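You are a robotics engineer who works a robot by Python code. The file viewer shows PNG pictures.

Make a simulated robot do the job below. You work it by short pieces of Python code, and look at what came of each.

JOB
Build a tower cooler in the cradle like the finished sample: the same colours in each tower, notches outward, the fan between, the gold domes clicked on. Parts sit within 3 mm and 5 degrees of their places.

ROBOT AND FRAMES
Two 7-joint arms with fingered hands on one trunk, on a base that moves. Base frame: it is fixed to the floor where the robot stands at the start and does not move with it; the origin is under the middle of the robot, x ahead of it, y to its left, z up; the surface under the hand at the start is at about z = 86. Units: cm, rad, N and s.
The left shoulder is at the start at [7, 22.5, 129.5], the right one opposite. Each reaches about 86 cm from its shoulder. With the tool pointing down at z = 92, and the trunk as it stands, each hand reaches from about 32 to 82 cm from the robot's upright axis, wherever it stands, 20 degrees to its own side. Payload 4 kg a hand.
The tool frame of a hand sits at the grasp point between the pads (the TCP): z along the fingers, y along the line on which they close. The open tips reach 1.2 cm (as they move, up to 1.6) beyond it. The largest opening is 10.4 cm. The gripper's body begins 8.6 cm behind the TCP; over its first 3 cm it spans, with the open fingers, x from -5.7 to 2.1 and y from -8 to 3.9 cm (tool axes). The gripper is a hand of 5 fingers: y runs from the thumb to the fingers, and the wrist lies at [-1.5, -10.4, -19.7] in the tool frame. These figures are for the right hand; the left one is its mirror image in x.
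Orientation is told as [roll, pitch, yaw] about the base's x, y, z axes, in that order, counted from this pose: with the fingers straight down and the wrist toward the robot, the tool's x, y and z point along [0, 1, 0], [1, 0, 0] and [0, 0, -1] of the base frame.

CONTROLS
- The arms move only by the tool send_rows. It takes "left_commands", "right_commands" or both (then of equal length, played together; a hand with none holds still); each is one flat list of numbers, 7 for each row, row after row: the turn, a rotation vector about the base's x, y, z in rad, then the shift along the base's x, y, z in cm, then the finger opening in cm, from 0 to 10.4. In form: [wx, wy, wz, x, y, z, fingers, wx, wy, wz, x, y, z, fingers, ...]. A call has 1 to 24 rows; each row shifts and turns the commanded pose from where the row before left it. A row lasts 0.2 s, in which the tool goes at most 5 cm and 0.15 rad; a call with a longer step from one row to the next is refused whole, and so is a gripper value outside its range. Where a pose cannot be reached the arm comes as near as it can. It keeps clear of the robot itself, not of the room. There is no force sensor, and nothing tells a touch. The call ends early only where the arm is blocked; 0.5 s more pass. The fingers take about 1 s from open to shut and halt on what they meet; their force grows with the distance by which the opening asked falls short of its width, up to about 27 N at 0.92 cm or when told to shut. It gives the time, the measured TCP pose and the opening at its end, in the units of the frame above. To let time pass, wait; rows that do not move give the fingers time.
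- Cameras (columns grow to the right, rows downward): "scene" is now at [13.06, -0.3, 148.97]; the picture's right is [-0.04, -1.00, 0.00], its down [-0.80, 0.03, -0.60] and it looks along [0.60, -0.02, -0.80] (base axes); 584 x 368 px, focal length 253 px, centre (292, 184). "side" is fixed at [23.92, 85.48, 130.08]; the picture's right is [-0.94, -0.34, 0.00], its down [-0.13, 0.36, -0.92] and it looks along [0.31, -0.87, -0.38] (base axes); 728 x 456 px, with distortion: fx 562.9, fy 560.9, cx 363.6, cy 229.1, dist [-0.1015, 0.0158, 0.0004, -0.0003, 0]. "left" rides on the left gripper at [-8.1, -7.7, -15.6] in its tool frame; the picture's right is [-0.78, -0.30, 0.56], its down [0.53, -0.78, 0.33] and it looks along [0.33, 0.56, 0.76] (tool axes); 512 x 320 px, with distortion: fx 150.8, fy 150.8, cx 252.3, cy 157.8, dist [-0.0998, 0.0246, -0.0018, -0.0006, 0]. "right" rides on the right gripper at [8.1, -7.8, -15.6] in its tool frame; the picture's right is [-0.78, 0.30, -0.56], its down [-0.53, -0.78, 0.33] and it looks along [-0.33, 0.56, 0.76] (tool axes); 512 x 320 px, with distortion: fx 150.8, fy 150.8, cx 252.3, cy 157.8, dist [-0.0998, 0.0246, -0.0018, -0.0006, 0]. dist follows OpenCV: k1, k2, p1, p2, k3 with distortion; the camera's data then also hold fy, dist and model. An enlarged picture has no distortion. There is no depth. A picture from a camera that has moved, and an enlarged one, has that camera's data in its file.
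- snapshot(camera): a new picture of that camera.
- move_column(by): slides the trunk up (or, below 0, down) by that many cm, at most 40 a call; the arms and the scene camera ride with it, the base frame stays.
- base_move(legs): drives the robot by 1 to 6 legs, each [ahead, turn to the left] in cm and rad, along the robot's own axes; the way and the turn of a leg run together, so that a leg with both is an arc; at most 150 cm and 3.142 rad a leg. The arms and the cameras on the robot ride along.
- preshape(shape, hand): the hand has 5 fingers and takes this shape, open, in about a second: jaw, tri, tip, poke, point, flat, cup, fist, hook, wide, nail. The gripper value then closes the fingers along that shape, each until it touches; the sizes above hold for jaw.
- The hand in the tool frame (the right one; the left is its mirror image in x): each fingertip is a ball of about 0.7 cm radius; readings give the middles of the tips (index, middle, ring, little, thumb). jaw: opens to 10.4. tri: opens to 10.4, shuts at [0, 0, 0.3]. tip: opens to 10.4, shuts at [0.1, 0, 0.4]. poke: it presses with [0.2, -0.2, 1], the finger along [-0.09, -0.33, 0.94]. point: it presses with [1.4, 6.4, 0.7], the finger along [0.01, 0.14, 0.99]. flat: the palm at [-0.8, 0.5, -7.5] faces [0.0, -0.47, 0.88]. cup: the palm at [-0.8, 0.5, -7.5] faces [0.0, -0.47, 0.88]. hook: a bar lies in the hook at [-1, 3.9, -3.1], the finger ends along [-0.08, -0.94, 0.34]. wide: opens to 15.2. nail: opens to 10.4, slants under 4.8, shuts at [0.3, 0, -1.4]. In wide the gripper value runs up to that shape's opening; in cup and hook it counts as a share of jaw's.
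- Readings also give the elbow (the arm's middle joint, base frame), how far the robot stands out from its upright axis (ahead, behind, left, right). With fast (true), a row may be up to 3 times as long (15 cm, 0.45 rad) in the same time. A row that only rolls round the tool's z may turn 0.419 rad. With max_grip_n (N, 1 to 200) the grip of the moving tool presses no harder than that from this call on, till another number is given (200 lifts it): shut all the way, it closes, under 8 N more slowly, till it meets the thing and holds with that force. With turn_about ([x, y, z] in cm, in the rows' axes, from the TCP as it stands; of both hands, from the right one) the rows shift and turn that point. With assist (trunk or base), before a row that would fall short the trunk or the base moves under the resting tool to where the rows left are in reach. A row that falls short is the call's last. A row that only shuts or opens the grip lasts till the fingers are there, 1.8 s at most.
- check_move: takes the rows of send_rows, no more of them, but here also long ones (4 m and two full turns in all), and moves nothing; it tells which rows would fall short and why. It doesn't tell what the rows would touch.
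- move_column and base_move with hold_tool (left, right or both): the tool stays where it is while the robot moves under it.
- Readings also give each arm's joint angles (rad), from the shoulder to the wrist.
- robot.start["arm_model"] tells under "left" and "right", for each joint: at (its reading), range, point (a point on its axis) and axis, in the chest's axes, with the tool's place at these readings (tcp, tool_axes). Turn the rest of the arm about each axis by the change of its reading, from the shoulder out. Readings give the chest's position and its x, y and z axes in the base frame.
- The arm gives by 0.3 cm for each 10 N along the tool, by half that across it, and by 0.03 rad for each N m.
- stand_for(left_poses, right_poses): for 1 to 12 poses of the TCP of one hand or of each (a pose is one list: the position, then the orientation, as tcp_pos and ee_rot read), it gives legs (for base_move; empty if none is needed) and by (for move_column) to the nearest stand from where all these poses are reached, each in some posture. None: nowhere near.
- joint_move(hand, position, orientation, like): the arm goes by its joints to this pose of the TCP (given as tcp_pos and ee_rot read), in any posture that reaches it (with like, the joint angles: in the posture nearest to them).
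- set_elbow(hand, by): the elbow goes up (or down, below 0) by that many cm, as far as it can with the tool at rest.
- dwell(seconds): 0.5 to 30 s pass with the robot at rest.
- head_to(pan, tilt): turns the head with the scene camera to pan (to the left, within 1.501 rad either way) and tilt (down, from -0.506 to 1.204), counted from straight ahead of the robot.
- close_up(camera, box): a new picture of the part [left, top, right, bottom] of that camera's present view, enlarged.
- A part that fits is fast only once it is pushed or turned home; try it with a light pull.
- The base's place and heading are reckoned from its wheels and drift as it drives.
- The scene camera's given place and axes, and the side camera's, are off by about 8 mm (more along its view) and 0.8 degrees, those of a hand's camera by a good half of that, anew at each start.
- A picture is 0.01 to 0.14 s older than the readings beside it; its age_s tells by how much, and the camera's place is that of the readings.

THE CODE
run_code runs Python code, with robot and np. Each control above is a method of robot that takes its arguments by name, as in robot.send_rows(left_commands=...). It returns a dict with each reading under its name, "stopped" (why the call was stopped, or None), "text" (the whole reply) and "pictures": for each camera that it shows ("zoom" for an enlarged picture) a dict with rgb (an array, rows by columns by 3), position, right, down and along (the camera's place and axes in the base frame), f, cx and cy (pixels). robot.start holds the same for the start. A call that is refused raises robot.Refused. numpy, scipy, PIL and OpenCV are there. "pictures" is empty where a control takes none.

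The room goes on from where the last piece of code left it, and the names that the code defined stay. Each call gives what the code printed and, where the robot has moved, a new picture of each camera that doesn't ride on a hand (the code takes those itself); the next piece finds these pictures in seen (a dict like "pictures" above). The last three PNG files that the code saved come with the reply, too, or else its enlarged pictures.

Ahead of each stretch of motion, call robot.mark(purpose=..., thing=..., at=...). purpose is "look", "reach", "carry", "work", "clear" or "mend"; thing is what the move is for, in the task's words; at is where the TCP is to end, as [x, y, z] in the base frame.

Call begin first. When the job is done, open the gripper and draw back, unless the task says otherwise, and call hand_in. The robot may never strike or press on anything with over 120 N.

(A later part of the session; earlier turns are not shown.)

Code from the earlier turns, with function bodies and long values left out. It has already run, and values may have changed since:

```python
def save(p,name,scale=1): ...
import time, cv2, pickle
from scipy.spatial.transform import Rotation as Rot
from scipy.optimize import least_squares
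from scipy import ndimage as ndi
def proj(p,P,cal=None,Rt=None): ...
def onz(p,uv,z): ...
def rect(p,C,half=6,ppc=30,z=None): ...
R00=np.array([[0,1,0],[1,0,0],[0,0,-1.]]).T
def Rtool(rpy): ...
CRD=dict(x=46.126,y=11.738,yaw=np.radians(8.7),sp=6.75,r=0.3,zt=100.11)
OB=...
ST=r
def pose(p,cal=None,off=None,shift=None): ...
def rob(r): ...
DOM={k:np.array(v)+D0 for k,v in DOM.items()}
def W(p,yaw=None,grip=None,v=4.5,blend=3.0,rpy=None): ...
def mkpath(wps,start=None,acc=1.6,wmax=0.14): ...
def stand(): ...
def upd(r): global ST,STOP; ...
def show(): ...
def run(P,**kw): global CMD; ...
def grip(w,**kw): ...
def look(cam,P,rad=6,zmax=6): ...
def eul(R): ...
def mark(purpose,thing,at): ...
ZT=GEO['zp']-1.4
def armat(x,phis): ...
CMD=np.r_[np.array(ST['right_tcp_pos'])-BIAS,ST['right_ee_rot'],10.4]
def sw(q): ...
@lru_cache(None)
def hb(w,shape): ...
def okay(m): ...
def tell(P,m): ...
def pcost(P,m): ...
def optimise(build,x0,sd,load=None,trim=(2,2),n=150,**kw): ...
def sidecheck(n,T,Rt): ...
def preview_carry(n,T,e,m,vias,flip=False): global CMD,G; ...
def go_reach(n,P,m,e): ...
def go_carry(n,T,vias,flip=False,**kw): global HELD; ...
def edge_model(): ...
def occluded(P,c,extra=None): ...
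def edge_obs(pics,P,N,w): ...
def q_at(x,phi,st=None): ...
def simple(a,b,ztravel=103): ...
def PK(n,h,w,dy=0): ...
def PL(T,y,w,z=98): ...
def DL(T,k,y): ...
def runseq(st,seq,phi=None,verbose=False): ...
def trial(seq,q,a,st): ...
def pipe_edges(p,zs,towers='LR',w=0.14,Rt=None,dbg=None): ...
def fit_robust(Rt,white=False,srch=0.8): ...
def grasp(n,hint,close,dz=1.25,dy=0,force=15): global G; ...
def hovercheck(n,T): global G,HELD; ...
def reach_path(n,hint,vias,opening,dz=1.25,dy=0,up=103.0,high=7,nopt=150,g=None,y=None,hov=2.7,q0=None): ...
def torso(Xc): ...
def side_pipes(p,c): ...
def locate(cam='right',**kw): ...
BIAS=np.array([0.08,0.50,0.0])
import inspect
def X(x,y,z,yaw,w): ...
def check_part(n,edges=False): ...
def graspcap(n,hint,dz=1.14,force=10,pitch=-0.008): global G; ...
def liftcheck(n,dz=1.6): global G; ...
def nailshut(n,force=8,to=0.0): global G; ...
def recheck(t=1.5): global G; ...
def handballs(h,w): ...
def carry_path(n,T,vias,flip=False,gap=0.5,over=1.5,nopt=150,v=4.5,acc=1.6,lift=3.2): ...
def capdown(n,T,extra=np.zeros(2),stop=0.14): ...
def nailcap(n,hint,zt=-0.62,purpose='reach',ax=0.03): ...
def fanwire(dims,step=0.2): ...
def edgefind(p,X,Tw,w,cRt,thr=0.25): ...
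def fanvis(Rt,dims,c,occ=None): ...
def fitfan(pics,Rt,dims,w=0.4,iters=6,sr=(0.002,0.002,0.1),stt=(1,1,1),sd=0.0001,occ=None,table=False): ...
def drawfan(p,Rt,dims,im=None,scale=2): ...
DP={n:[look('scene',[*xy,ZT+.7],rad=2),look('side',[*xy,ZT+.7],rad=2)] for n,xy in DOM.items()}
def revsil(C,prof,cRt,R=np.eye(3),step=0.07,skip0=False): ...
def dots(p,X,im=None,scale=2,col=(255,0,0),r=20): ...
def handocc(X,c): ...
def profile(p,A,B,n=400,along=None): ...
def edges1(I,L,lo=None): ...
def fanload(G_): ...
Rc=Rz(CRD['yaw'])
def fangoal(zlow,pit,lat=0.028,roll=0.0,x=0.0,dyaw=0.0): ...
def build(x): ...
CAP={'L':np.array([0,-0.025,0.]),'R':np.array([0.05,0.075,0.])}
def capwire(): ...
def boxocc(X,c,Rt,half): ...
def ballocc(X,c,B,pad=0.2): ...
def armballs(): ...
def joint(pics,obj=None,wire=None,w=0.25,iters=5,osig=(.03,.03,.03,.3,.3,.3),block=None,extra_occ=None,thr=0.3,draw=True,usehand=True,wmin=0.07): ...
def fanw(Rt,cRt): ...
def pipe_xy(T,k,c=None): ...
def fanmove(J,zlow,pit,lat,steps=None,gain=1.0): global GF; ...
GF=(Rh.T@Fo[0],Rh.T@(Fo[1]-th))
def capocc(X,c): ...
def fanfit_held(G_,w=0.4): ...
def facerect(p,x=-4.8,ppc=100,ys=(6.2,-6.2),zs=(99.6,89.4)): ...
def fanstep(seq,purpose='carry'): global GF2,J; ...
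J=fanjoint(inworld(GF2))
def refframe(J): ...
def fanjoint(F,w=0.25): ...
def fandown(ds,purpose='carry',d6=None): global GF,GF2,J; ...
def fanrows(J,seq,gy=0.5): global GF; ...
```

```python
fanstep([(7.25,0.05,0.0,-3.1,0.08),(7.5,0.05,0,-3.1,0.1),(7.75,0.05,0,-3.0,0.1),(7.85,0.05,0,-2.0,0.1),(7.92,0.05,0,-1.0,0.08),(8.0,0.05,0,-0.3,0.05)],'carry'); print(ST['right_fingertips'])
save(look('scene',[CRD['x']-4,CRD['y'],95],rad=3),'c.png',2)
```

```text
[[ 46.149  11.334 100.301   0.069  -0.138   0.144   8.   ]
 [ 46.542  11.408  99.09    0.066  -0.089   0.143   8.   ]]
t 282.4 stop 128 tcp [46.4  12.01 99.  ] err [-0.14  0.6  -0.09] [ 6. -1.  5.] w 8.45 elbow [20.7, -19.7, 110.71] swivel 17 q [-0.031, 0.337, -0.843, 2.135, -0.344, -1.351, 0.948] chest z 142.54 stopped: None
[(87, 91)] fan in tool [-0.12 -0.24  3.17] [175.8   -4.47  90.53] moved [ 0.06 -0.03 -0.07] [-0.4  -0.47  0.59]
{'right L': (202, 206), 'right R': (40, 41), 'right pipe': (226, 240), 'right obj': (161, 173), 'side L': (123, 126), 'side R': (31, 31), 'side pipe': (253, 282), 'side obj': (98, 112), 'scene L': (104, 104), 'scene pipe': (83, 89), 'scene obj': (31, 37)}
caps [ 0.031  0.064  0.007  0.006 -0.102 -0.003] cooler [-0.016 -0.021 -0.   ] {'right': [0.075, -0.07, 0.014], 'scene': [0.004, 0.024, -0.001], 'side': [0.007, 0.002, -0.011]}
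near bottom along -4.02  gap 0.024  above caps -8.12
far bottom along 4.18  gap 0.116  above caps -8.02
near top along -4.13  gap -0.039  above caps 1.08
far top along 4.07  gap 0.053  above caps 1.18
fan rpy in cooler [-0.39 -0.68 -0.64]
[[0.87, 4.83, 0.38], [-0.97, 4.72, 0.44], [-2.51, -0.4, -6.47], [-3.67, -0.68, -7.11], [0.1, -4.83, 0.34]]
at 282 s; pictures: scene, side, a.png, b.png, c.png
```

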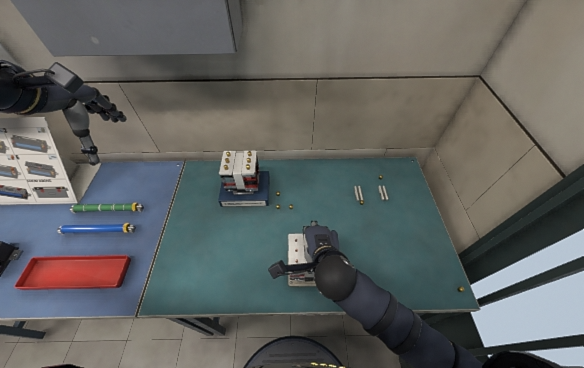

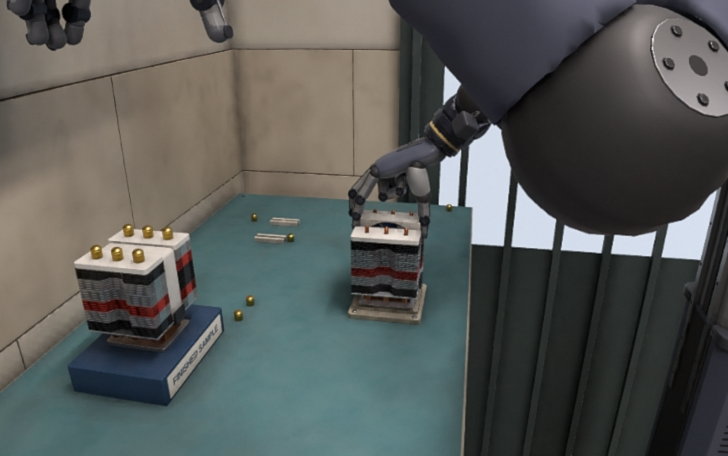

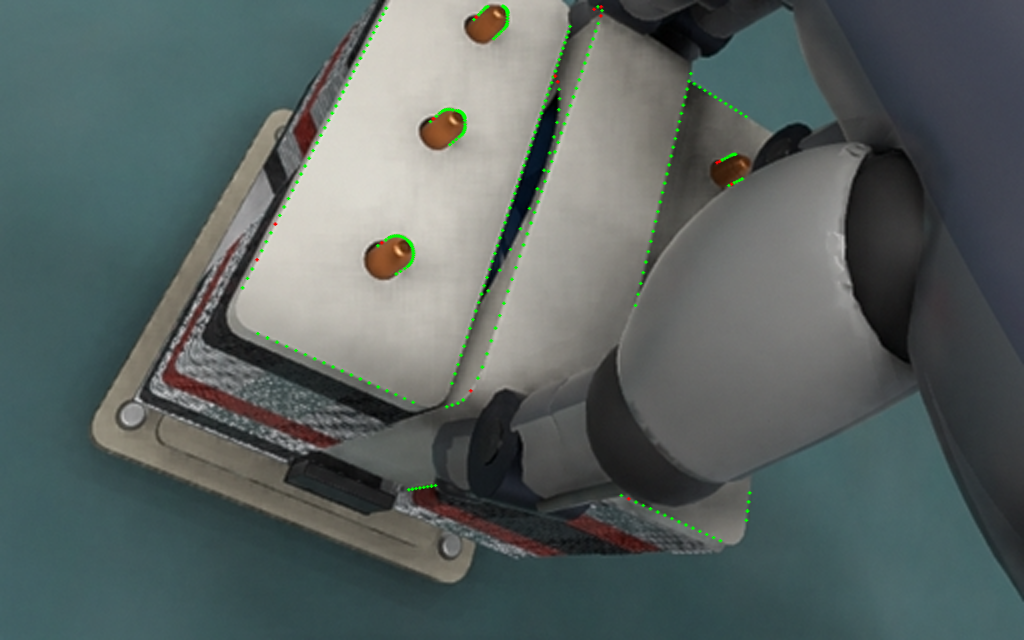

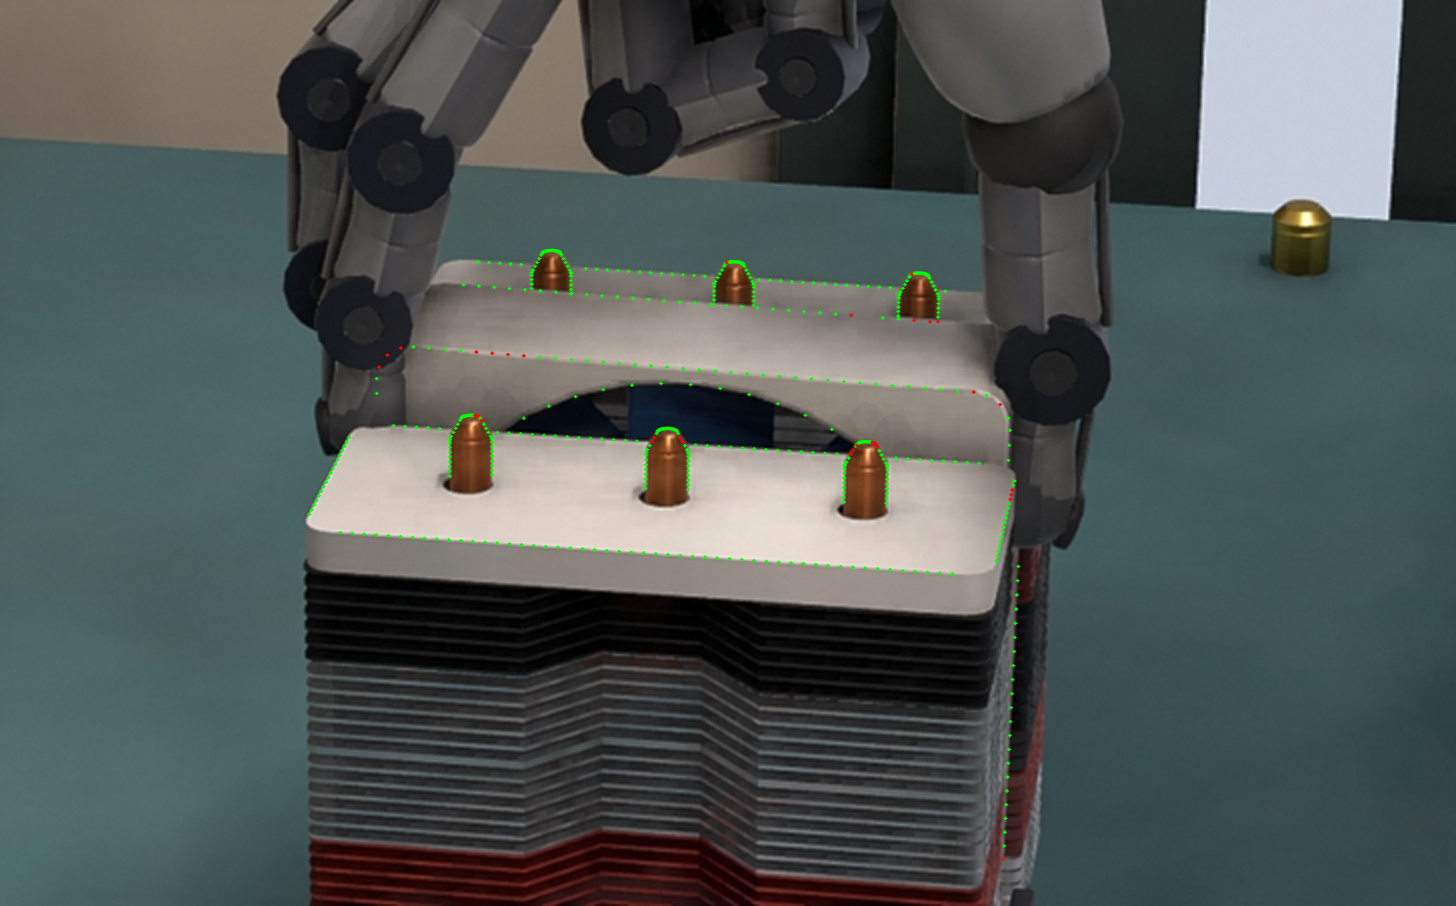

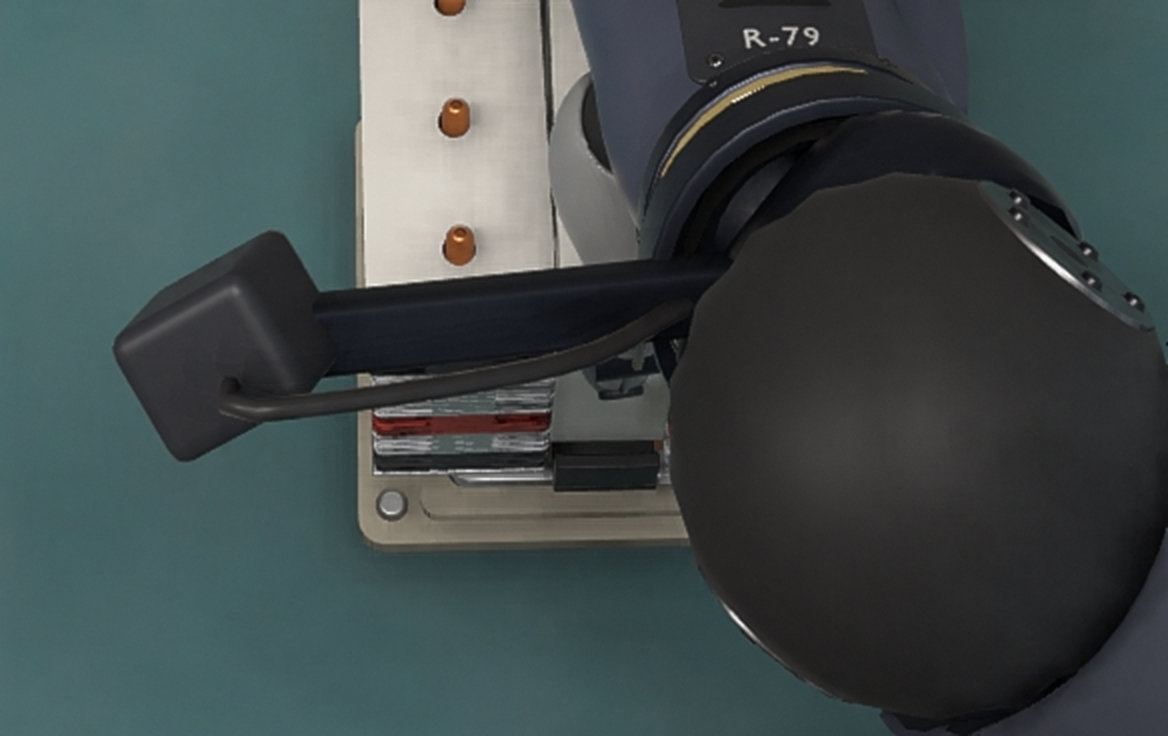

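```python
fandown([0.2,0.45,0.7])
if abs(ST['right_tcp_pos'][2]-CMD[2])<0.45:
    mark('clear','fan',CMD); grip(10.4); time.sleep(0.6); WHELD=0
    Rt0=(J['F']['L'][0],np.r_[CRD['x'],CRD['y'],94.35]); J=fanjoint(Rt0,w=0.45); save(J['ims'][1],'a.png'); save(J['ims'][2],'b.png')
```

```text
t 283.5 stop 129 tcp [46.47 11.86 98.38] err [-0.07  0.45 -0.01] [ 6. -1.  6.] w 8.5 elbow [20.36, -19.62, 110.48] swivel 17 q [-0.038, 0.34, -0.843, 2.119, -0.349, -1.328, 0.956] chest z 142.54 stopped: None
[(71, 81)] fan in tool [-0.   -0.26  3.26] [175.24  -3.73  90.26] moved [ 0.19 -0.03  0.01] [-0.75 -0.24 -0.41]
{'right L': (148, 173), 'right R': (101, 104), 'right pipe': (187, 203), 'right obj': (152, 168), 'side L': (110, 110), 'side R': (30, 30), 'side pipe': (284, 297), 'side obj': (68, 93), 'scene L': (94, 94), 'scene pipe': (84, 90), 'scene obj': (21, 33)}
caps [ 0.055  0.025  0.015 -0.008 -0.081 -0.014] cooler [ 0.013 -0.011 -0.002] {'right': [-0.008, -0.008, -0.046], 'scene': [-0.004, 0.002, -0.009], 'side': [-0.009, 0.009, 0.004]}
near bottom along -4.02  gap 0.034  above caps -8.92
far bottom along 4.18  gap -0.022  above caps -8.63
near top along -4.35  gap -0.060  above caps 0.27
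far top along 3.85  gap -0.117  above caps 0.57
fan rpy in cooler [-0.61 -2.05  0.39]
t 285.7 stop 130 tcp [46.52 11.89 98.4 ] err [-0.02  0.48  0.01] [ 6. -3.  5.] w 10.12 elbow [20.11, -19.27, 111.05] swivel 17 q [-0.038, 0.34, -0.843, 2.117, -0.349, -1.328, 0.956] chest z 142.54 stopped: None
tips [[0.89, 5.39, 0.41], [-0.89, 5.95, 0.36], [-2.47, -0.69, -5.55], [-3.59, -0.79, -6.18], [0.05, -5.98, 0.19]]
{'right L': (154, 200), 'right R': (101, 109), 'right pipe': (176, 197), 'right obj': (94, 108), 'side L': (123, 123), 'side R': (86, 102), 'side pipe': (253, 300), 'side obj': (85, 95), 'scene L': (101, 106), 'scene pipe': (80, 90), 'scene obj': (21, 40)}
caps [ 0.055  0.04   0.013 -0.007 -0.052 -0.016] cooler [ 0.008 -0.005 -0.002] {'right': [-0.01, -0.004, -0.108], 'scene': [0.002, 0.003, 0.01], 'side': [-0.007, 0.001, 0.004]}
near bottom along -4.22  gap -0.049  above caps -9.33
far bottom along 3.98  gap -0.061  above caps -9.33
near top along -4.22  gap -0.028  above caps -0.13
far top along 3.98  gap -0.040  above caps -0.13
fan rpy in cooler [0.13 0.   0.08]
at 286 s; pictures: scene, side, a.png, b.png
```

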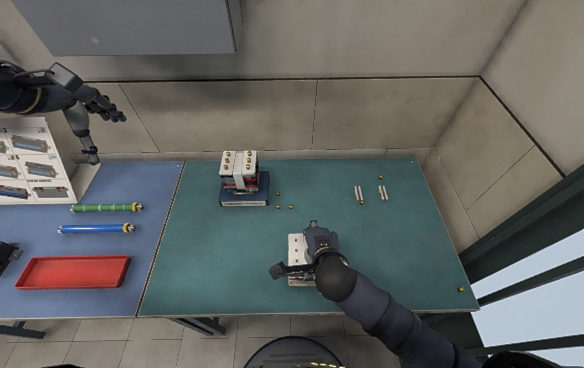

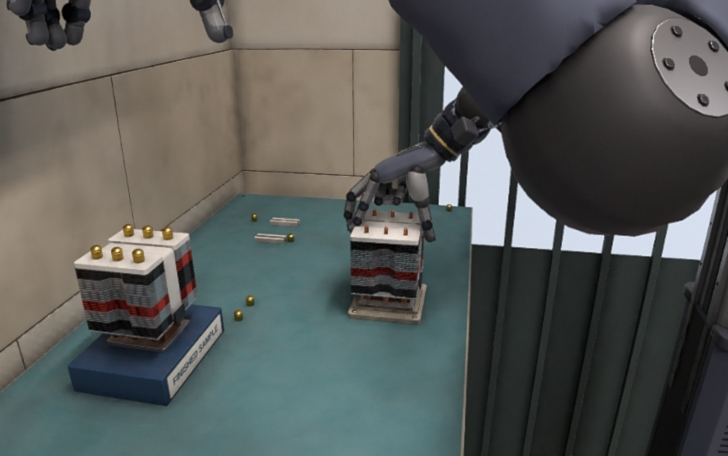

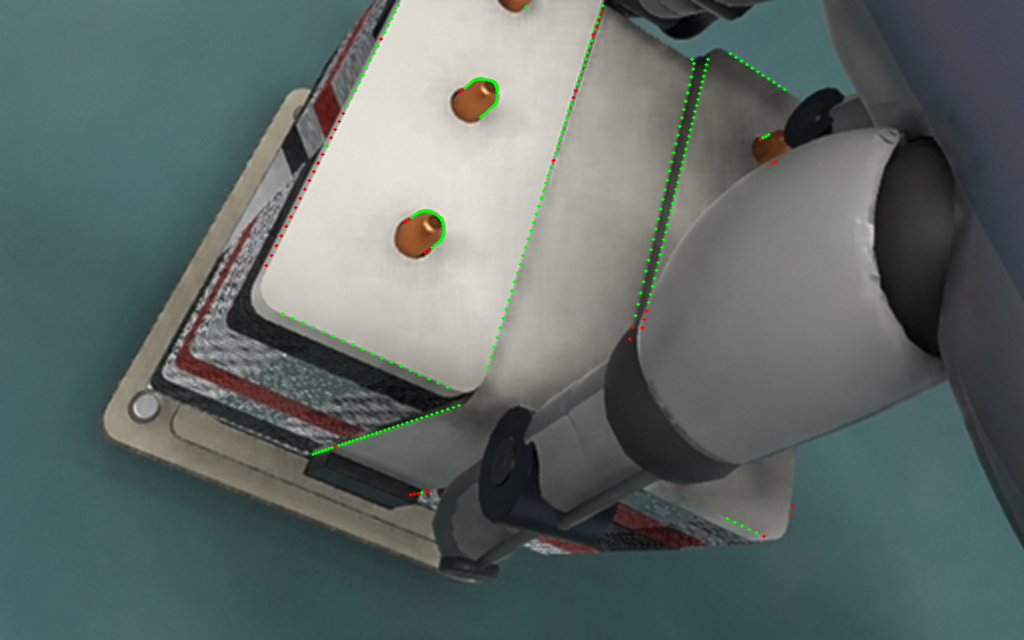

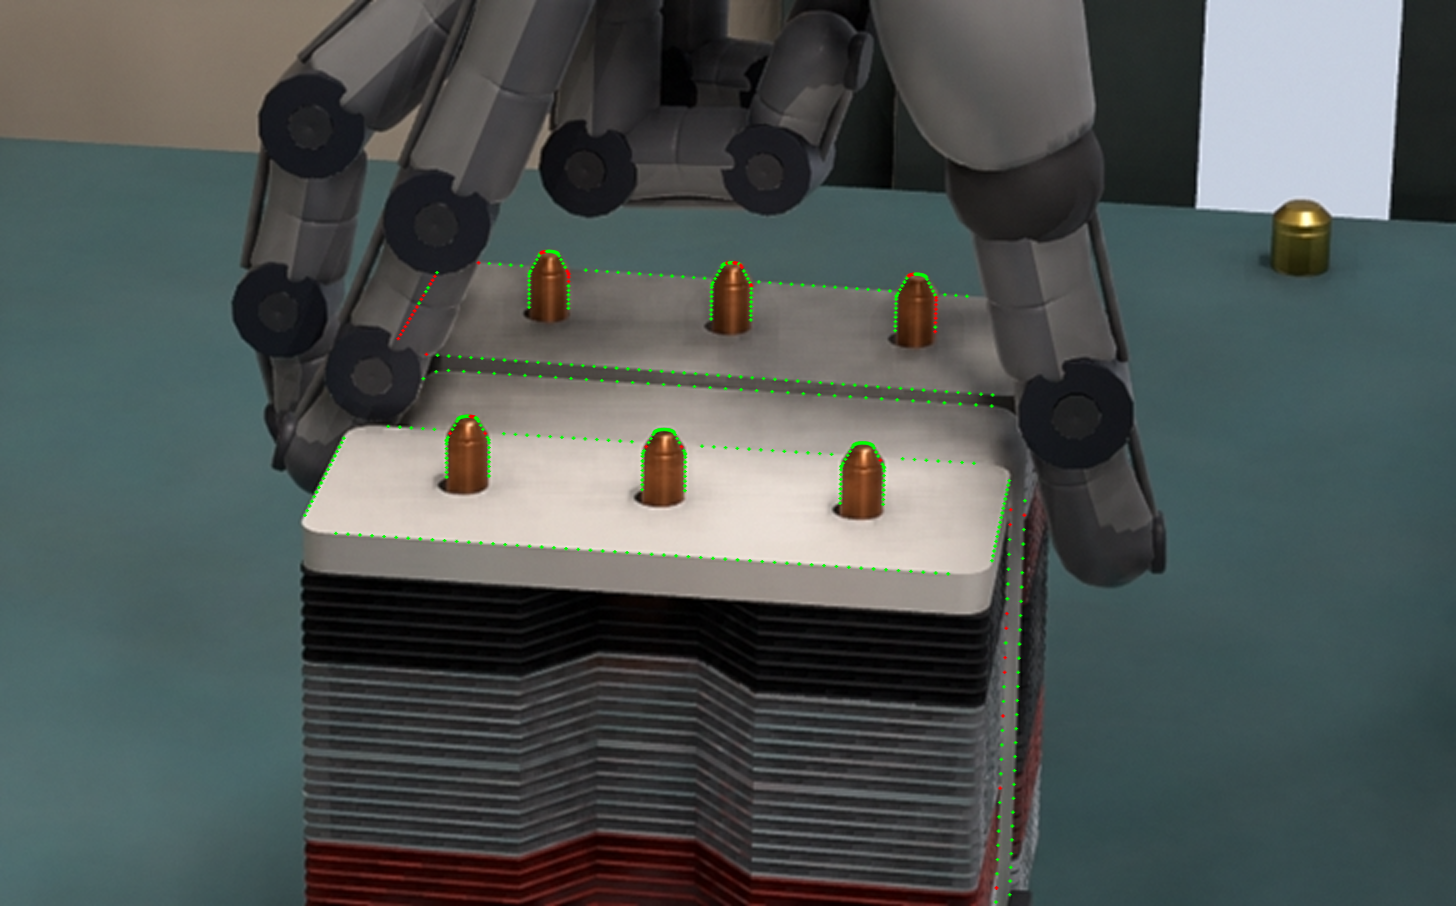

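```python
DOMEPROF=[(0.65,0),(0.65,1.15),(0.38,1.45)]
def goldmask(p):
    c=p['rgb'].astype(float); return (c[...,0]>c[...,2]*1.25+4)&(c[...,1]>c[...,2]*1.25)
def domeinit(p,C,rad=1.6):
    m=goldmask(p); lab,n=ndi.label(ndi.binary_closing(m,iterations=2)); uv=proj(p,C); best=None; sc=p['f']/np.linalg.norm(C-pose(p)[1])
    for i in range(1,n+1):
        a=(lab==i).sum()
        if a<0.5*sc*sc or a>5*sc*sc: continue
        yx=ndi.center_of_mass(lab==i); d=np.hypot(yx[1]-uv[0],yx[0]-uv[1])
        if d<rad*sc and (best is None or d<best[0]): best=(d,np.array(yx[::-1]))
    return None if best is None else best[1]
def fitdome(pics,C,prof=None,R=np.eye(3),w=0.2,iters=5,sz=0.01,sp=1e-4,sr=1e-4,occ=None,sxy=0.5):
    prof=np.array(DOMEPROF if prof is None else prof,float); C=np.array(C,float); C0=C.copy(); p0=prof.copy(); R0=R
    for it in range(iters):
        obs=[]
        for p in pics:
            cRt=pose(p); P_,T_=revsil(C,prof,cRt,R,step=0.06); X=C+P_@R.T; v=np.ones(len(X),bool) if occ is None else ~occ(X,cRt[1],p)
            if v.sum()<3: continue
            ok,m=edgefind(p,X[v],T_[v]@R.T,w,cRt,0.3); obs.append((P_[v][ok],m[ok],np.tile(cRt[1],(ok.sum(),1))))
        P_,m,c=[np.concatenate(x) for x in zip(*obs)]; rr=np.hypot(P_[:,0],P_[:,1]); u=P_[:,:2]/rr[:,None]; zs=prof[:,1]; Wt=np.stack([np.interp(P_[:,2],zs,e) for e in np.eye(3)],1)
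        def res(x):
            dp=np.array([[x[5],0],[x[5],x[6]],[x[7],x[8]]]); d=Wt@dp; L=P_+np.c_[u*d[:,:1],d[:,1]]; return ((C+x[:3]+L@(Rot.from_rotvec([x[3],x[4],0]).as_matrix()@R).T-c)*m).sum(1)
        so=least_squares(lambda x:np.r_[rob(res(x)/(0.006+0.1*w))*0.6,(C+x[:3]-C0)/[sxy,sxy,sz],(Rot.from_matrix(R@R0.T).as_rotvec()[:2]+x[3:5])/sr,x[5:]/sp],np.zeros(9),x_scale=[.1]*9); x=so.x; r=res(x)
        C=C+x[:3]; R=Rot.from_rotvec([x[3],x[4],0]).as_matrix()@R; prof=prof+np.array([[x[5],0],[x[5],x[6]],[x[7],x[8]]]); w=max(0.06,w*0.65)
    return C,R,prof,(int((np.abs(r)<0.02).sum()),len(r))
tiles=[]
for n in DOM:
    pics=[p for p in DP[n][:2] if p is not None]; C=np.r_[DOM[n],ZT+0.7]; uvs=[(p,domeinit(p,C)) for p in pics]; uvs=[(p,u) for p,u in uvs if u is not None]
    if n=='d5': pics=[look('scene',C,rad=2),look('side',C,rad=2)]; uvs=[(p,domeinit(p,C)) for p in pics]
    X=onz(*uvs[0],ZT+0.72); C,R_,pr,inl=fitdome([p for p,u in uvs],[X[0],X[1],ZT],sp=0.1,sz=0.05); print(n,len(uvs),C.round(2),pr.round(3).tolist(),inl); DOM[n]=C[:2]
    for p,u in uvs:
        im=dots(p,C+revsil(C,pr,pose(p))[0],scale=3,r=14); c=((proj(p,C+[0,0,.7])+.5)*3).astype(int); im=cv2.copyMakeBorder(im,130,130,130,130,0); tiles.append(im[c[1]:c[1]+260,c[0]:c[0]+260])
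while len(tiles)%4: tiles.append(tiles[0]*0)
save(np.vstack([np.hstack(tiles[i:i+4]) for i in range(0,len(tiles),4)]),'a.png')
SP=look('side',[71,35,102.5],rad=7); save(SP,'b.png',2); SP2=look('scene',[71.5,37,102.5],rad=4); save(SP2,'c.png',2)
```

```text
d1 1 [71.65 25.13 86.04] [[0.639, 0.0], [0.639, 1.192], [0.38, 1.45]] (69, 72)
d2 2 [66.17 24.14 86.02] [[0.642, 0.0], [0.642, 1.194], [0.392, 1.445]] (158, 160)
d3 2 [66.73 19.67 86.03] [[0.638, 0.0], [0.638, 1.195], [0.407, 1.435]] (160, 160)
d4 2 [71.82 -4.89 86.02] [[0.641, 0.0], [0.641, 1.144], [0.399, 1.437]] (161, 167)
d5 2 [ 45.85 -31.81  86.04] [[0.64, 0.0], [0.64, 1.175], [0.405, 1.432]] (159, 164)
d6 2 [ 84.21 -12.3   86.02] [[0.64, 0.0], [0.64, 1.159], [0.408, 1.428]] (169, 172)
at 286 s; pictures: a.png, b.png, c.png
```

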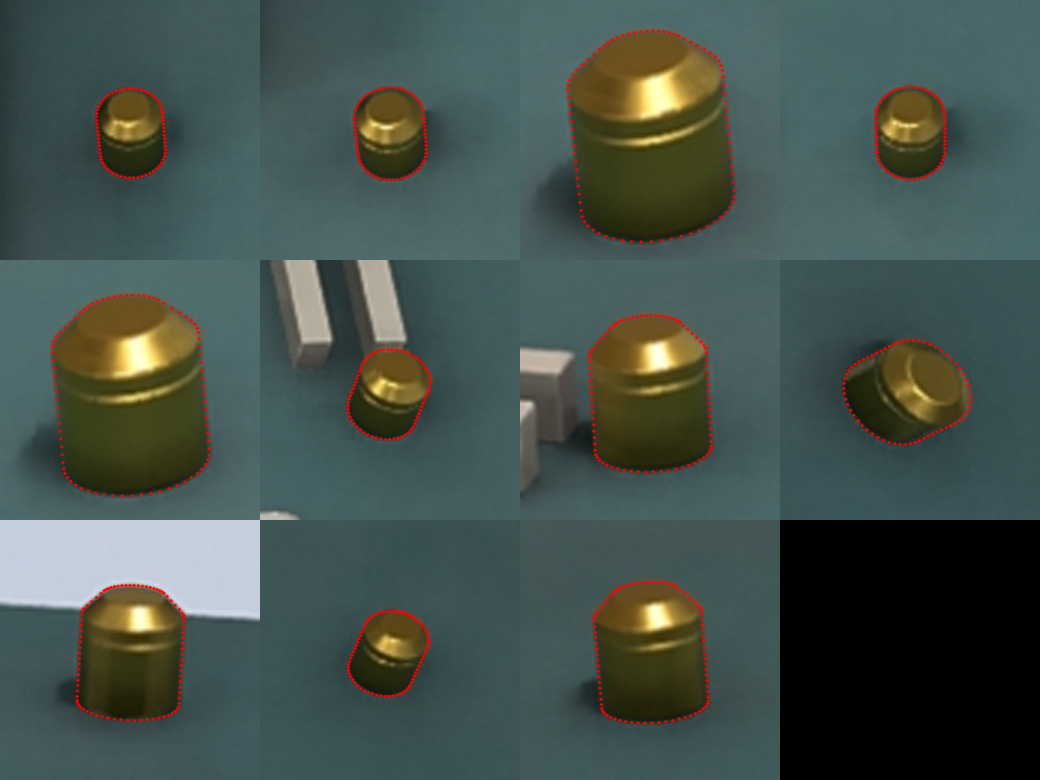

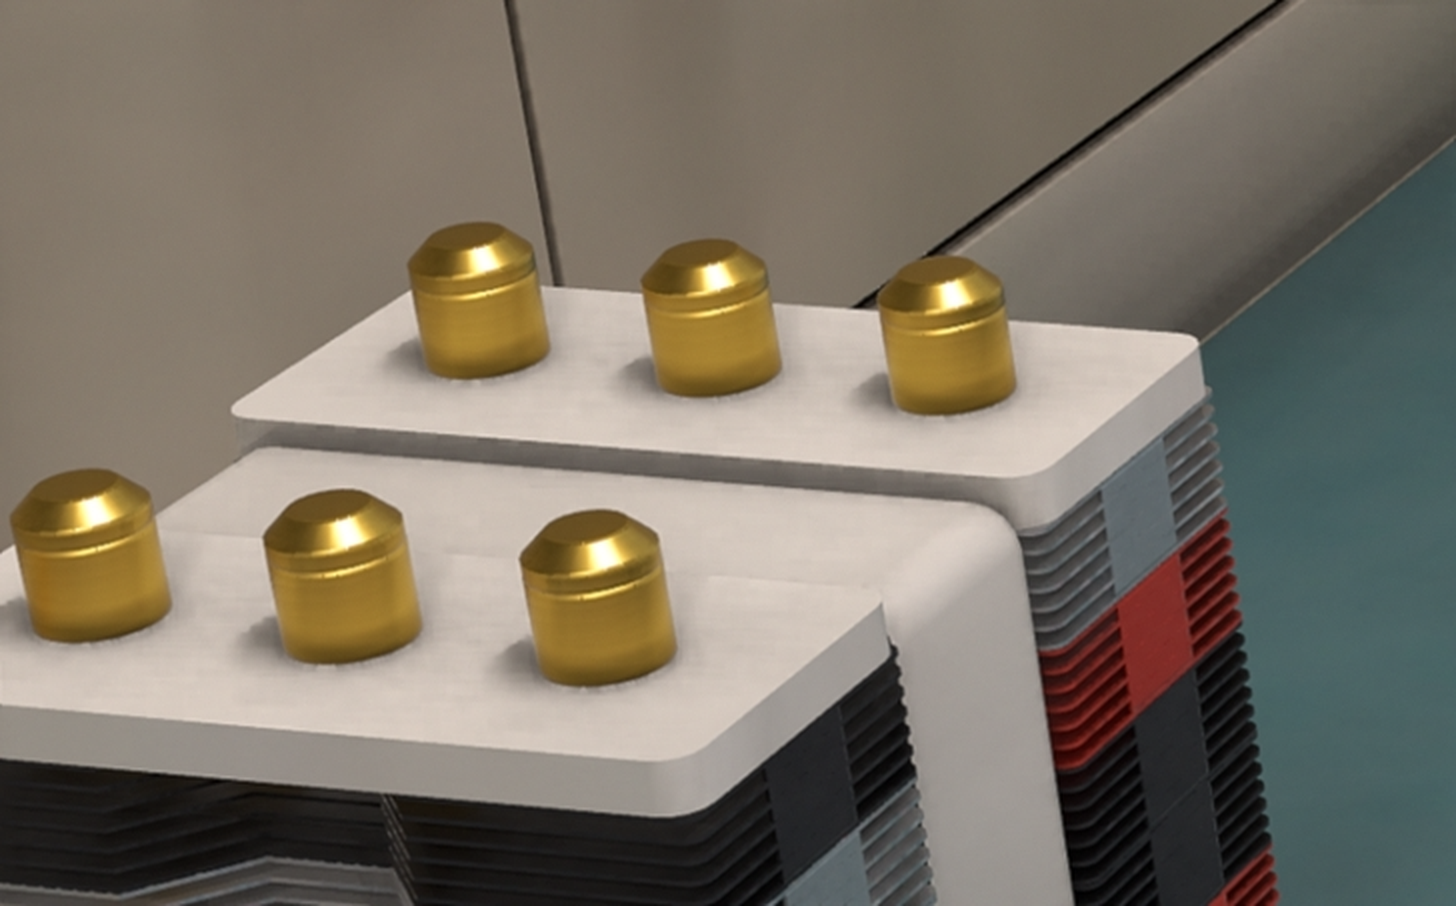

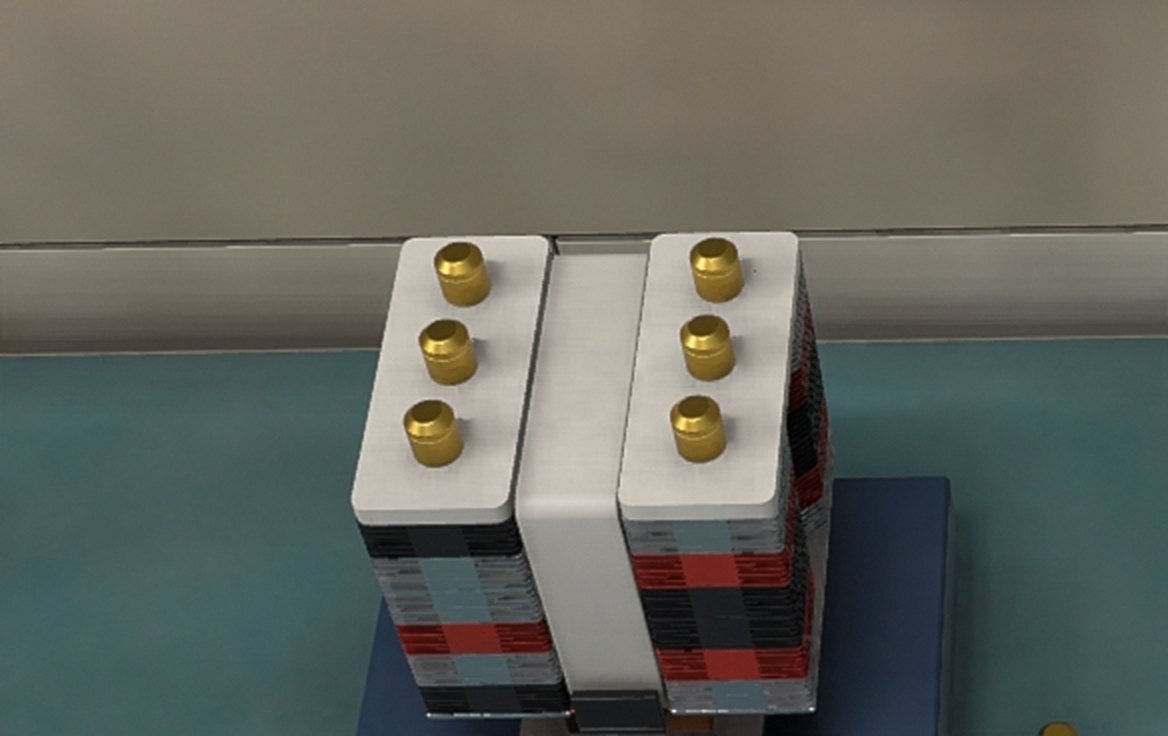

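```python
DOMEPROF=[(0.64,0),(0.64,1.18),(0.40,1.44)]
p=look('scene',[74,-4,86.5],rad=4); im=rect(p,[74,-4,ZT+0.9],half=5,ppc=70)
g_=np.arange(-4,5)
for v in g_:
    im[int((5-v)*70),::8]=(255,255,0); im[::8,int((5-v)*70)]=(255,255,0)
save(im,'a.png')
SHAPE='tip'; hb.cache_clear(); WHELD=0
def handm(x):
    B=hb(round(x[6],1),SHAPE); X=x[:3]+B[:,:3]@Rtool(x[3:6]).T; return {k:round(float((f(X)-B[:,3]).min()),1) for k,f in OB.items() if k!='table' and (f(X)-B[:,3]).min()<4}
for n,ys in (('d5',(-60,-40,-20,0,20)),('d1',(-20,0,15,35,55)),('d2',(15,35,55)),('d3',(35,55)),('d6',(-20,0,20))):
    for y in ys:
        print(n,y,[handm(np.r_[DOM[n],87.4,np.radians(ro),0,np.radians(y),2.6]) for ro in ((0,-10) if n=='d5' else (0,))])
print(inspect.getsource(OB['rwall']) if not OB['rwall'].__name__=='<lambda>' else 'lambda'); print([round(float(OB['rwall'](np.array([45.85,-31.8,z]))),1) for z in (87,92,100,110)])
```

```text
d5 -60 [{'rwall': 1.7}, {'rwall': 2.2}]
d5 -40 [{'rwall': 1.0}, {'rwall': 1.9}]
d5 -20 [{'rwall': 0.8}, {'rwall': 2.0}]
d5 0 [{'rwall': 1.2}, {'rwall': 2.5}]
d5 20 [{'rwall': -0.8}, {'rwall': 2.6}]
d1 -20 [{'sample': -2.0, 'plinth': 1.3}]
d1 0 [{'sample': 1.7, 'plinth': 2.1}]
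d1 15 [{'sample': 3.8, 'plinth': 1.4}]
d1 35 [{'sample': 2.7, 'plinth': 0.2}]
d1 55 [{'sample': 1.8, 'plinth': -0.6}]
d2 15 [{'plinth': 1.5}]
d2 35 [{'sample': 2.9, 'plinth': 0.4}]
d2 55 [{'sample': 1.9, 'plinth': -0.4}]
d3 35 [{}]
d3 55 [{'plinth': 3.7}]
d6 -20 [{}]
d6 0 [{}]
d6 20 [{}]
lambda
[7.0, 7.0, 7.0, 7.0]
at 286 s; pictures: a.png
```

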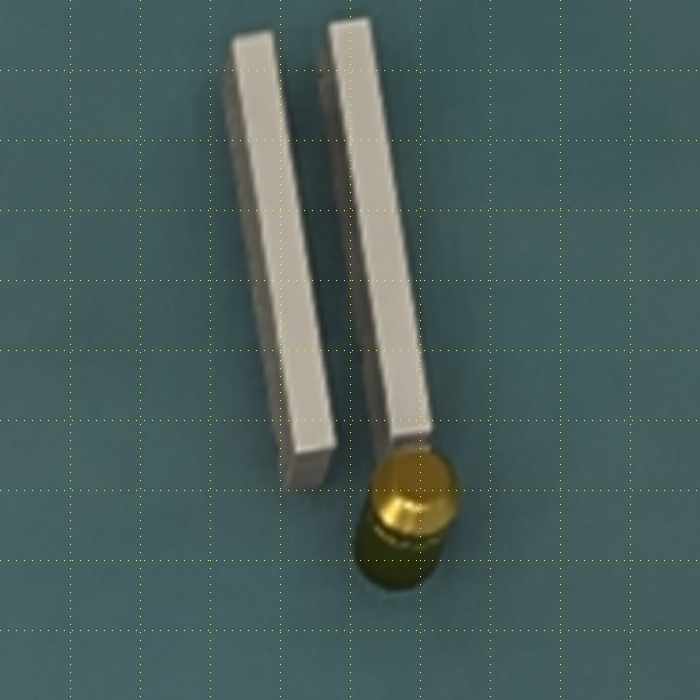

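```python
SHAPE='tri'; hb.cache_clear()
P=mkpath([W(CMD[:3]+[0,0,1.6],v=1.0,blend=0.5),W([*CMD[:2],103.2],rpy=np.array([0,0,CMD[5]]),v=2.5)]); mark('clear','fan',P[-1]); run(P)
mark('reach','gold dome',[*DOM['d5'],87.4])
r=robot.preshape(shape='tip',hand='right'); upd(r); SHAPE='tip'; hb.cache_clear(); show()
Rt0=(Rc,np.r_[CRD['x'],CRD['y'],94.45]); J=fanjoint(Rt0,w=0.3); save(J['ims'][2],'b.png'); save(J['ims'][1],'a.png')
r_=np.radians
def XX(p,z,yaw,ro=0,w=2.4): return np.array([p[0]-BIAS[0],p[1]-BIAS[1],z,r_(ro),0,r_(yaw),w])
def simple(a,b,ztravel=103):
    a=np.array(a,float); b=np.array(b,float); u=b[:2]-a[:2]; L=np.linalg.norm(u)
    za=ztravel if a[2]>94 else max(94,ztravel-0.4*L); zb=ztravel if b[2]>94 else max(94,ztravel-0.4*L); mid=a[:2]+u*(0.35 if a[2]>94 else 0.65); f=0.35 if a[2]>94 else 0.65
    return mkpath([W([*a[:2],za+0.01],blend=2 if a[2]>94 else 5),W([*mid,ztravel],rpy=a[3:6]+(b[3:6]-a[3:6])*f,grip=b[6],blend=6),W([*b[:2],zb],rpy=b[3:6],blend=2 if b[2]>94 else 5),W(b[:3])],start=a)
st=stand(); q=np.array(ST['right_joint angles'])
q,a=trial([('d5',XX(DOM['d5'],87.4,0,-12)),('R1',XX(pipe_xy('R',-1),100.6,55,-12))],q,CMD,st)
for h in (8,7):
    st2=(*st[:3],h); q2=q_at(a,int(sw(q)),st2)
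    trial([('d6',XX(DOM['d6'],87.4,0)),('R',XX(pipe_xy('R',0),100.6,55)),('d4',XX(DOM['d4'],87.4,103)),('R',XX(pipe_xy('R',1),100.6,65)),('d3',XX(DOM['d3'],87.4,50)),('L',XX(pipe_xy('L',-1),100.6,55)),('d2',XX(DOM['d2'],87.4,15)),('L',XX(pipe_xy('L',0),100.6,55)),('d1',XX(DOM['d1'],87.4,10)),('L',XX(pipe_xy('L',1),100.6,55))],q2,a,st2)
```

```text
t 287.0 stop 131 tcp [ 46.51  11.82 103.  ] err [-0.03  0.41 -0.2 ] [-1. -2.  8.] w 10.12 elbow [23.41, -16.52, 110.2] swivel 17 q [0.073, 0.264, -0.831, 2.206, -0.258, -1.632, 0.824] chest z 142.52 stopped: None
t 287.9 stop 132 tcp [ 46.47  11.85 102.99] err [-0.07  0.44 -0.21] [-1. -1.  8.] w 9.71 elbow [23.41, -16.52, 110.2] swivel 17 q [0.073, 0.262, -0.833, 2.206, -0.26, -1.632, 0.824] chest z 142.52 stopped: None
{'right L': (197, 207), 'right R': (123, 125), 'right pipe': (310, 350), 'right obj': (149, 181), 'side L': (123, 123), 'side R': (126, 126), 'side pipe': (295, 300), 'side obj': (98, 102), 'scene L': (72, 72), 'scene pipe': (49, 52), 'scene obj': (18, 23)}
caps [ 0.05   0.032  0.017  0.001 -0.07  -0.016] cooler [ 0.008 -0.009 -0.003] {'right': [-0.021, -0.021, 0.156], 'scene': [-0.0, 0.011, -0.004], 'side': [-0.005, -0.002, 0.003]}
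near bottom along -4.22  gap 0.034  above caps -9.36
far bottom along 3.98  gap 0.014  above caps -9.37
near top along -4.21  gap 0.030  above caps -0.16
far top along 3.99  gap 0.010  above caps -0.17
fan rpy in cooler [-0.02  0.04  0.14]
d5: w-5.4 j4 0.12 s106 | R1: w-6.1 j4 0.08 s41
d6: w5.2 j4 0.08 s35 | R: w5.4 j4 0.21 s44 | d4: w3.4 j4 -0.13 s179 | R: w14.9 j4 -2.12 s179 | d3: w25.5 j4 -2.12 s156 | L: w25.5 j4 -2.26 s179 | d2: w25.5 j4 -2.26 s179 | L: w25.5 j4 -2.18 s179 | d1: w25.5 j4 -2.18 s179 | L: w25.5 j4 -2.10 s179
d6: w5.3 j4 0.06 s35 | R: w5.5 j4 0.20 s44 | d4: w3.6 j4 0.11 s49 | R: w4.1 j4 0.14 s49 | d3: w5.6 j4 0.33 s37 | L: w11.3 j4 0.19 s36 | d2: w11.5 j4 0.19 s25 | L: w12.1 j4 0.26 s36 | d1: w12.3 j2 0.24 s26 | L: w12.5 j2 0.26 s37
at 288 s; pictures: scene, side, b.png, a.png
```

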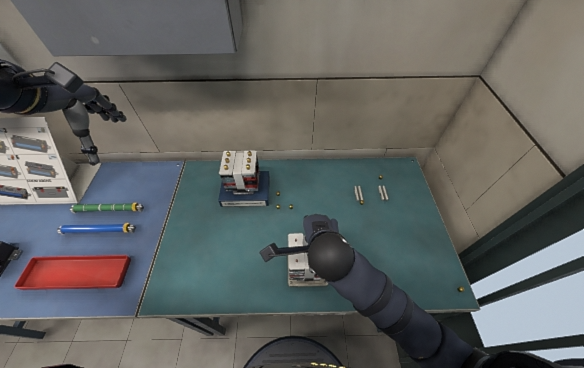

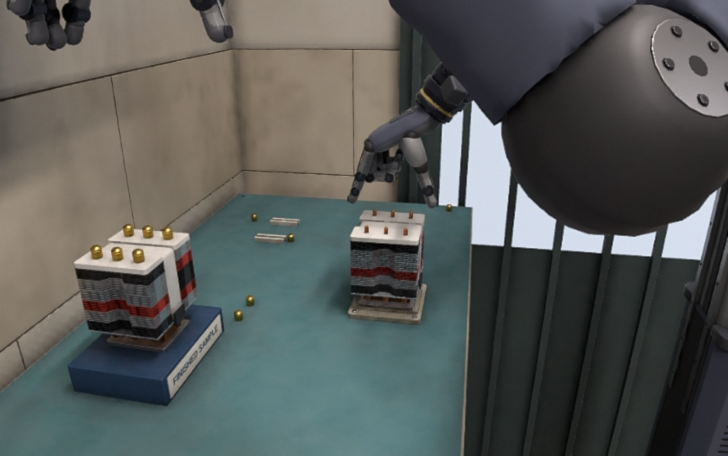

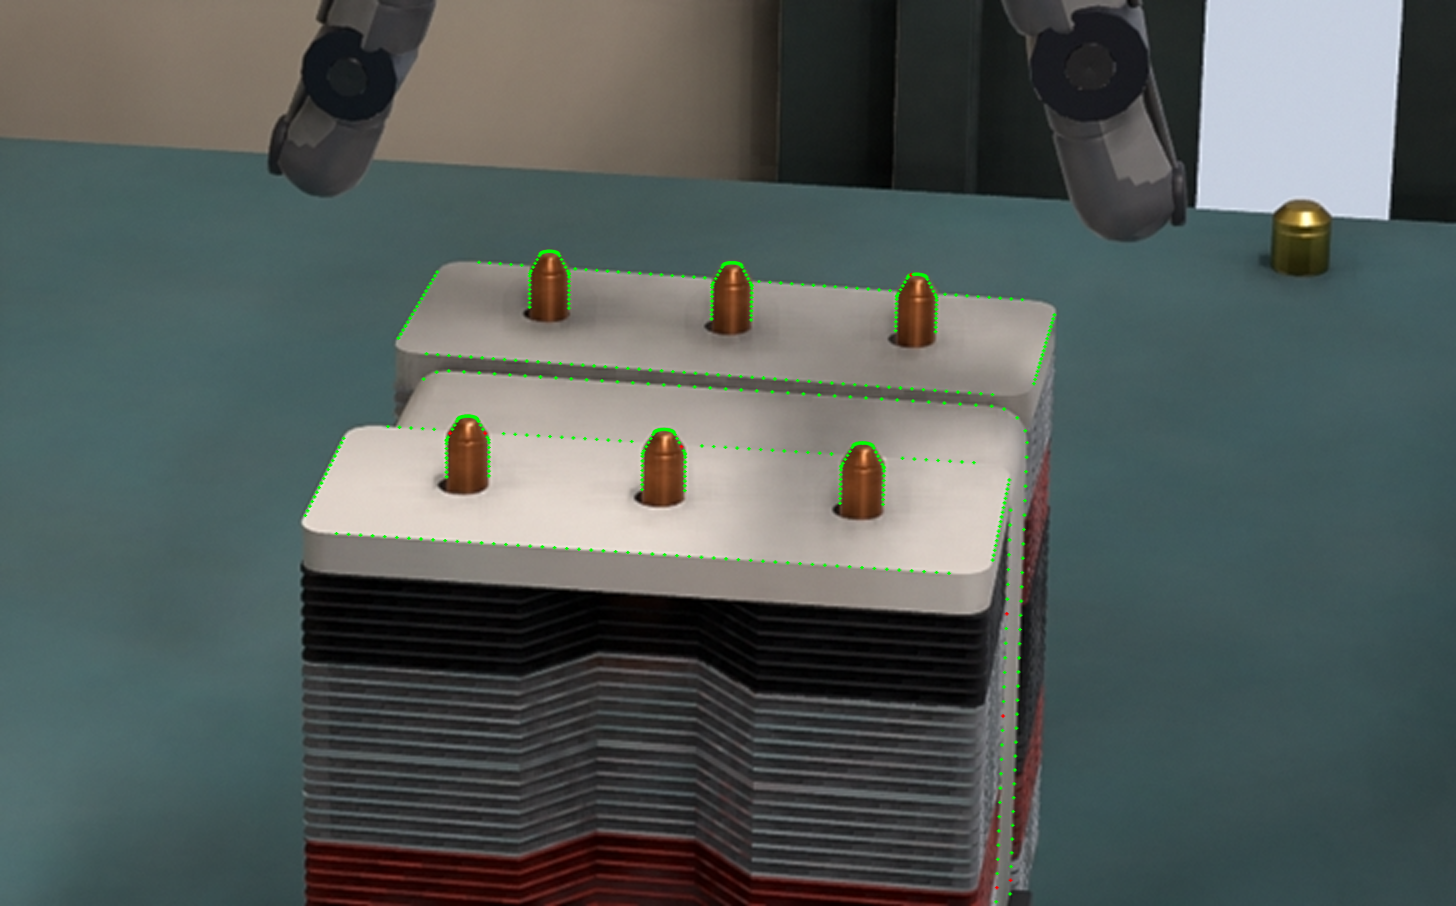

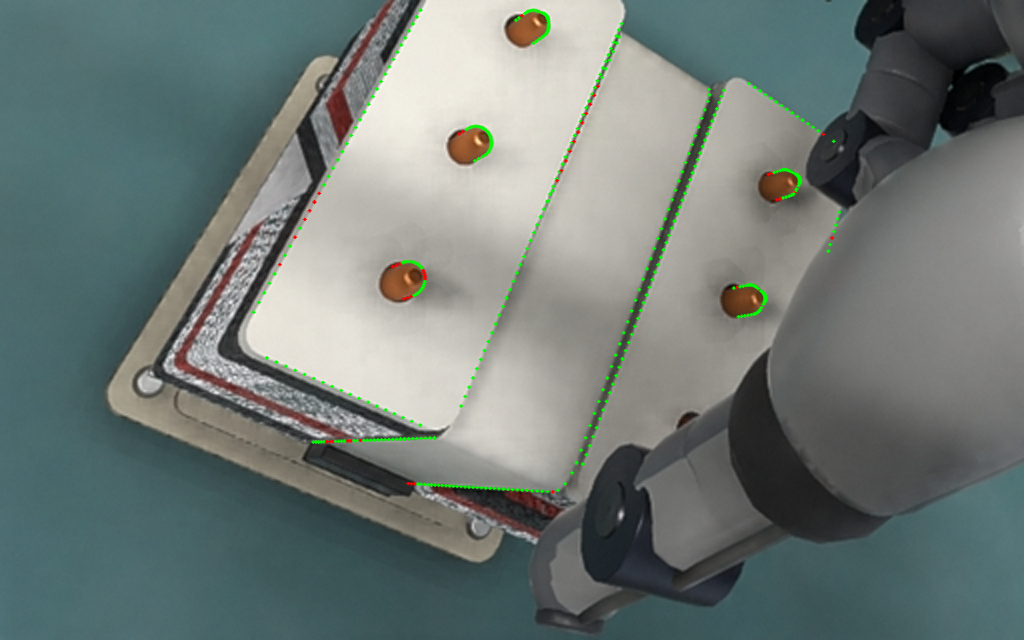

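```python
CRD['x']+=0.008; CRD['y']-=0.009; CRD['yaw']-=0.002
CAP['L']=CAP['L']+J['x'][6:9]; CAP['R']=CAP['R']+J['x'][9:12]
def dome_reach(n,yaw,ro,vias,zg=87.42,hov=2.0,up=103.0,opening=2.4,nopt=150,q0=None,dz=0.0,start=None):
    S=CMD if start is None else start; rp=np.array([r_(ro),0,r_(yaw)]); g=np.r_[DOM[n],zg+dz]-Rtool(rp)@[0.06,0,0.38]*[1,1,0]-BIAS; a=S[3:6].copy(); e=np.r_[g,rp,opening]
    def build(x):
        x=x.reshape(-1,4); f=np.maximum.accumulate(np.clip(x[:,3],0,1))
        wps=([W([*S[:2],up],v=3,blend=1.2)] if up-S[2]>0.5 else [])+[W([p[0],p[1],np.clip(p[2],g[2]+5,up+1)],rpy=a+(rp-a)*ff,blend=6,grip=S[6]+(opening-S[6])*(i+1)/len(x)) for i,(p,ff) in enumerate(zip(x,f))]+[W(g+[0,0,5.5],rpy=rp,grip=opening,blend=3),W(g+[0,0,hov],v=2.0)]
        return np.vstack([mkpath(wps,start=S),e])
    P,m=optimise(build,np.ravel([[*p,f] for p,f in vias]),[2,2.5,1.5,.1]*len(vias),trim=(2 if up-S[2]>0.5 else 0,0),n=nopt,q0=q0); return P[:-1],m,e
RES={}
for yaw,ro in ((0,-12),(-30,-12),(-30,0),(15,-15)):
    print(yaw,ro); RES[yaw,ro]=dome_reach('d5',yaw,ro,[((54,0,101),0.2),((55,-22,94),0.7)],nopt=200); print(RES[yaw,ro][1]['q'].round(2),RES[yaw,ro][1]['Q'][:,1].min().round(2))
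armat(RES[0,-12][2],[20,40,60,80,100]); armat(RES[-30,-12][2],[20,40,60,80,100])
```

```text
0 -12
NOT OK rows 22 hand {'cooler': 3.0, 'rwall': 2.1, 'pipes': 2.1} arm {'rwall': 0.3} joint 4 0.31 swivel end 86
vias [79.08, -11.5, 105.14, -0.19, 49.15, -26.01, 89.74, 0.66]
[-0.68  0.75  0.09  1.76  0.12 -0.57  0.59] 0.29
-30 -12
OK rows 16 hand {'rwall': 1.7, 'pipes': 2.5} arm {'rwall': 4.8} joint 6 0.13 swivel end 65
vias [56.06, -5.86, 108.39, 1.05, 53.56, -18.96, 101.64, 0.21]
[-0.53  0.59  0.07  1.79 -0.12 -0.99  0.98] 0.28
-30 0
NOT OK rows 18 hand {'cooler': 3.0, 'rwall': 0.3, 'pipes': 2.2} arm {'rwall': 3.7} joint 4 0.3 swivel end 74
vias [66.33, -7.07, 107.42, 0.12, 52.02, -28.43, 93.26, 1.34]
[-0.63  0.62  0.16  1.78  0.06 -0.76  1.01] 0.29
15 -15
NOT OK rows 24 hand {'cooler': 3.0, 'rwall': 2.9, 'pipes': 2.1} arm {'rwall': -0.4} joint 4 0.3 swivel end 91
vias [81.5, -18.46, 109.97, -0.29, 47.59, -24.37, 90.69, -0.1]
[-0.71  0.79  0.09  1.73  0.31 -0.41  0.23] 0.29
20 [-0.32 -0.02  0.76  1.76  0.46 -0.88 -0.76] [  9.9 -12.2 110.7] wall 31.7
40 [-0.47  0.19  0.54  1.76  0.44 -0.76 -0.42] [  6.7 -19.2 113.1] wall 25.2
60 [-0.59  0.42  0.34  1.76  0.35 -0.65 -0.02] [  6.  -26.4 116.7] wall 18.2
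80 [-0.66  0.68  0.15  1.76  0.18 -0.58  0.44] [  7.9 -32.9 121.2] wall 11.5
100 [-0.68  0.94 -0.08  1.76 -0.04 -0.56  0.96] [ 12.1 -37.9 126. ] wall 5.9
20 [-0.35  0.02  0.55  1.79 -0.14 -0.91  0.21] [  9.4 -13.3 110.9] wall 30.7
40 [-0.46  0.26  0.33  1.79 -0.14 -0.95  0.56] [  7.8 -21.  113.3] wall 23.3
60 [-0.52  0.52  0.13  1.79 -0.12 -0.98  0.9 ] [  8.8 -28.4 116.8] wall 15.8
80 [-0.53  0.78 -0.1   1.79 -0.1  -1.01  1.23] [ 12.2 -34.5 121.2] wall 9.3
100 [-0.42  1.04 -0.41  1.79 -0.06 -1.04  1.55] [ 17.6 -38.6 125.9] wall 4.5
at 288 s; pictures: none, as the robot has not moved
```

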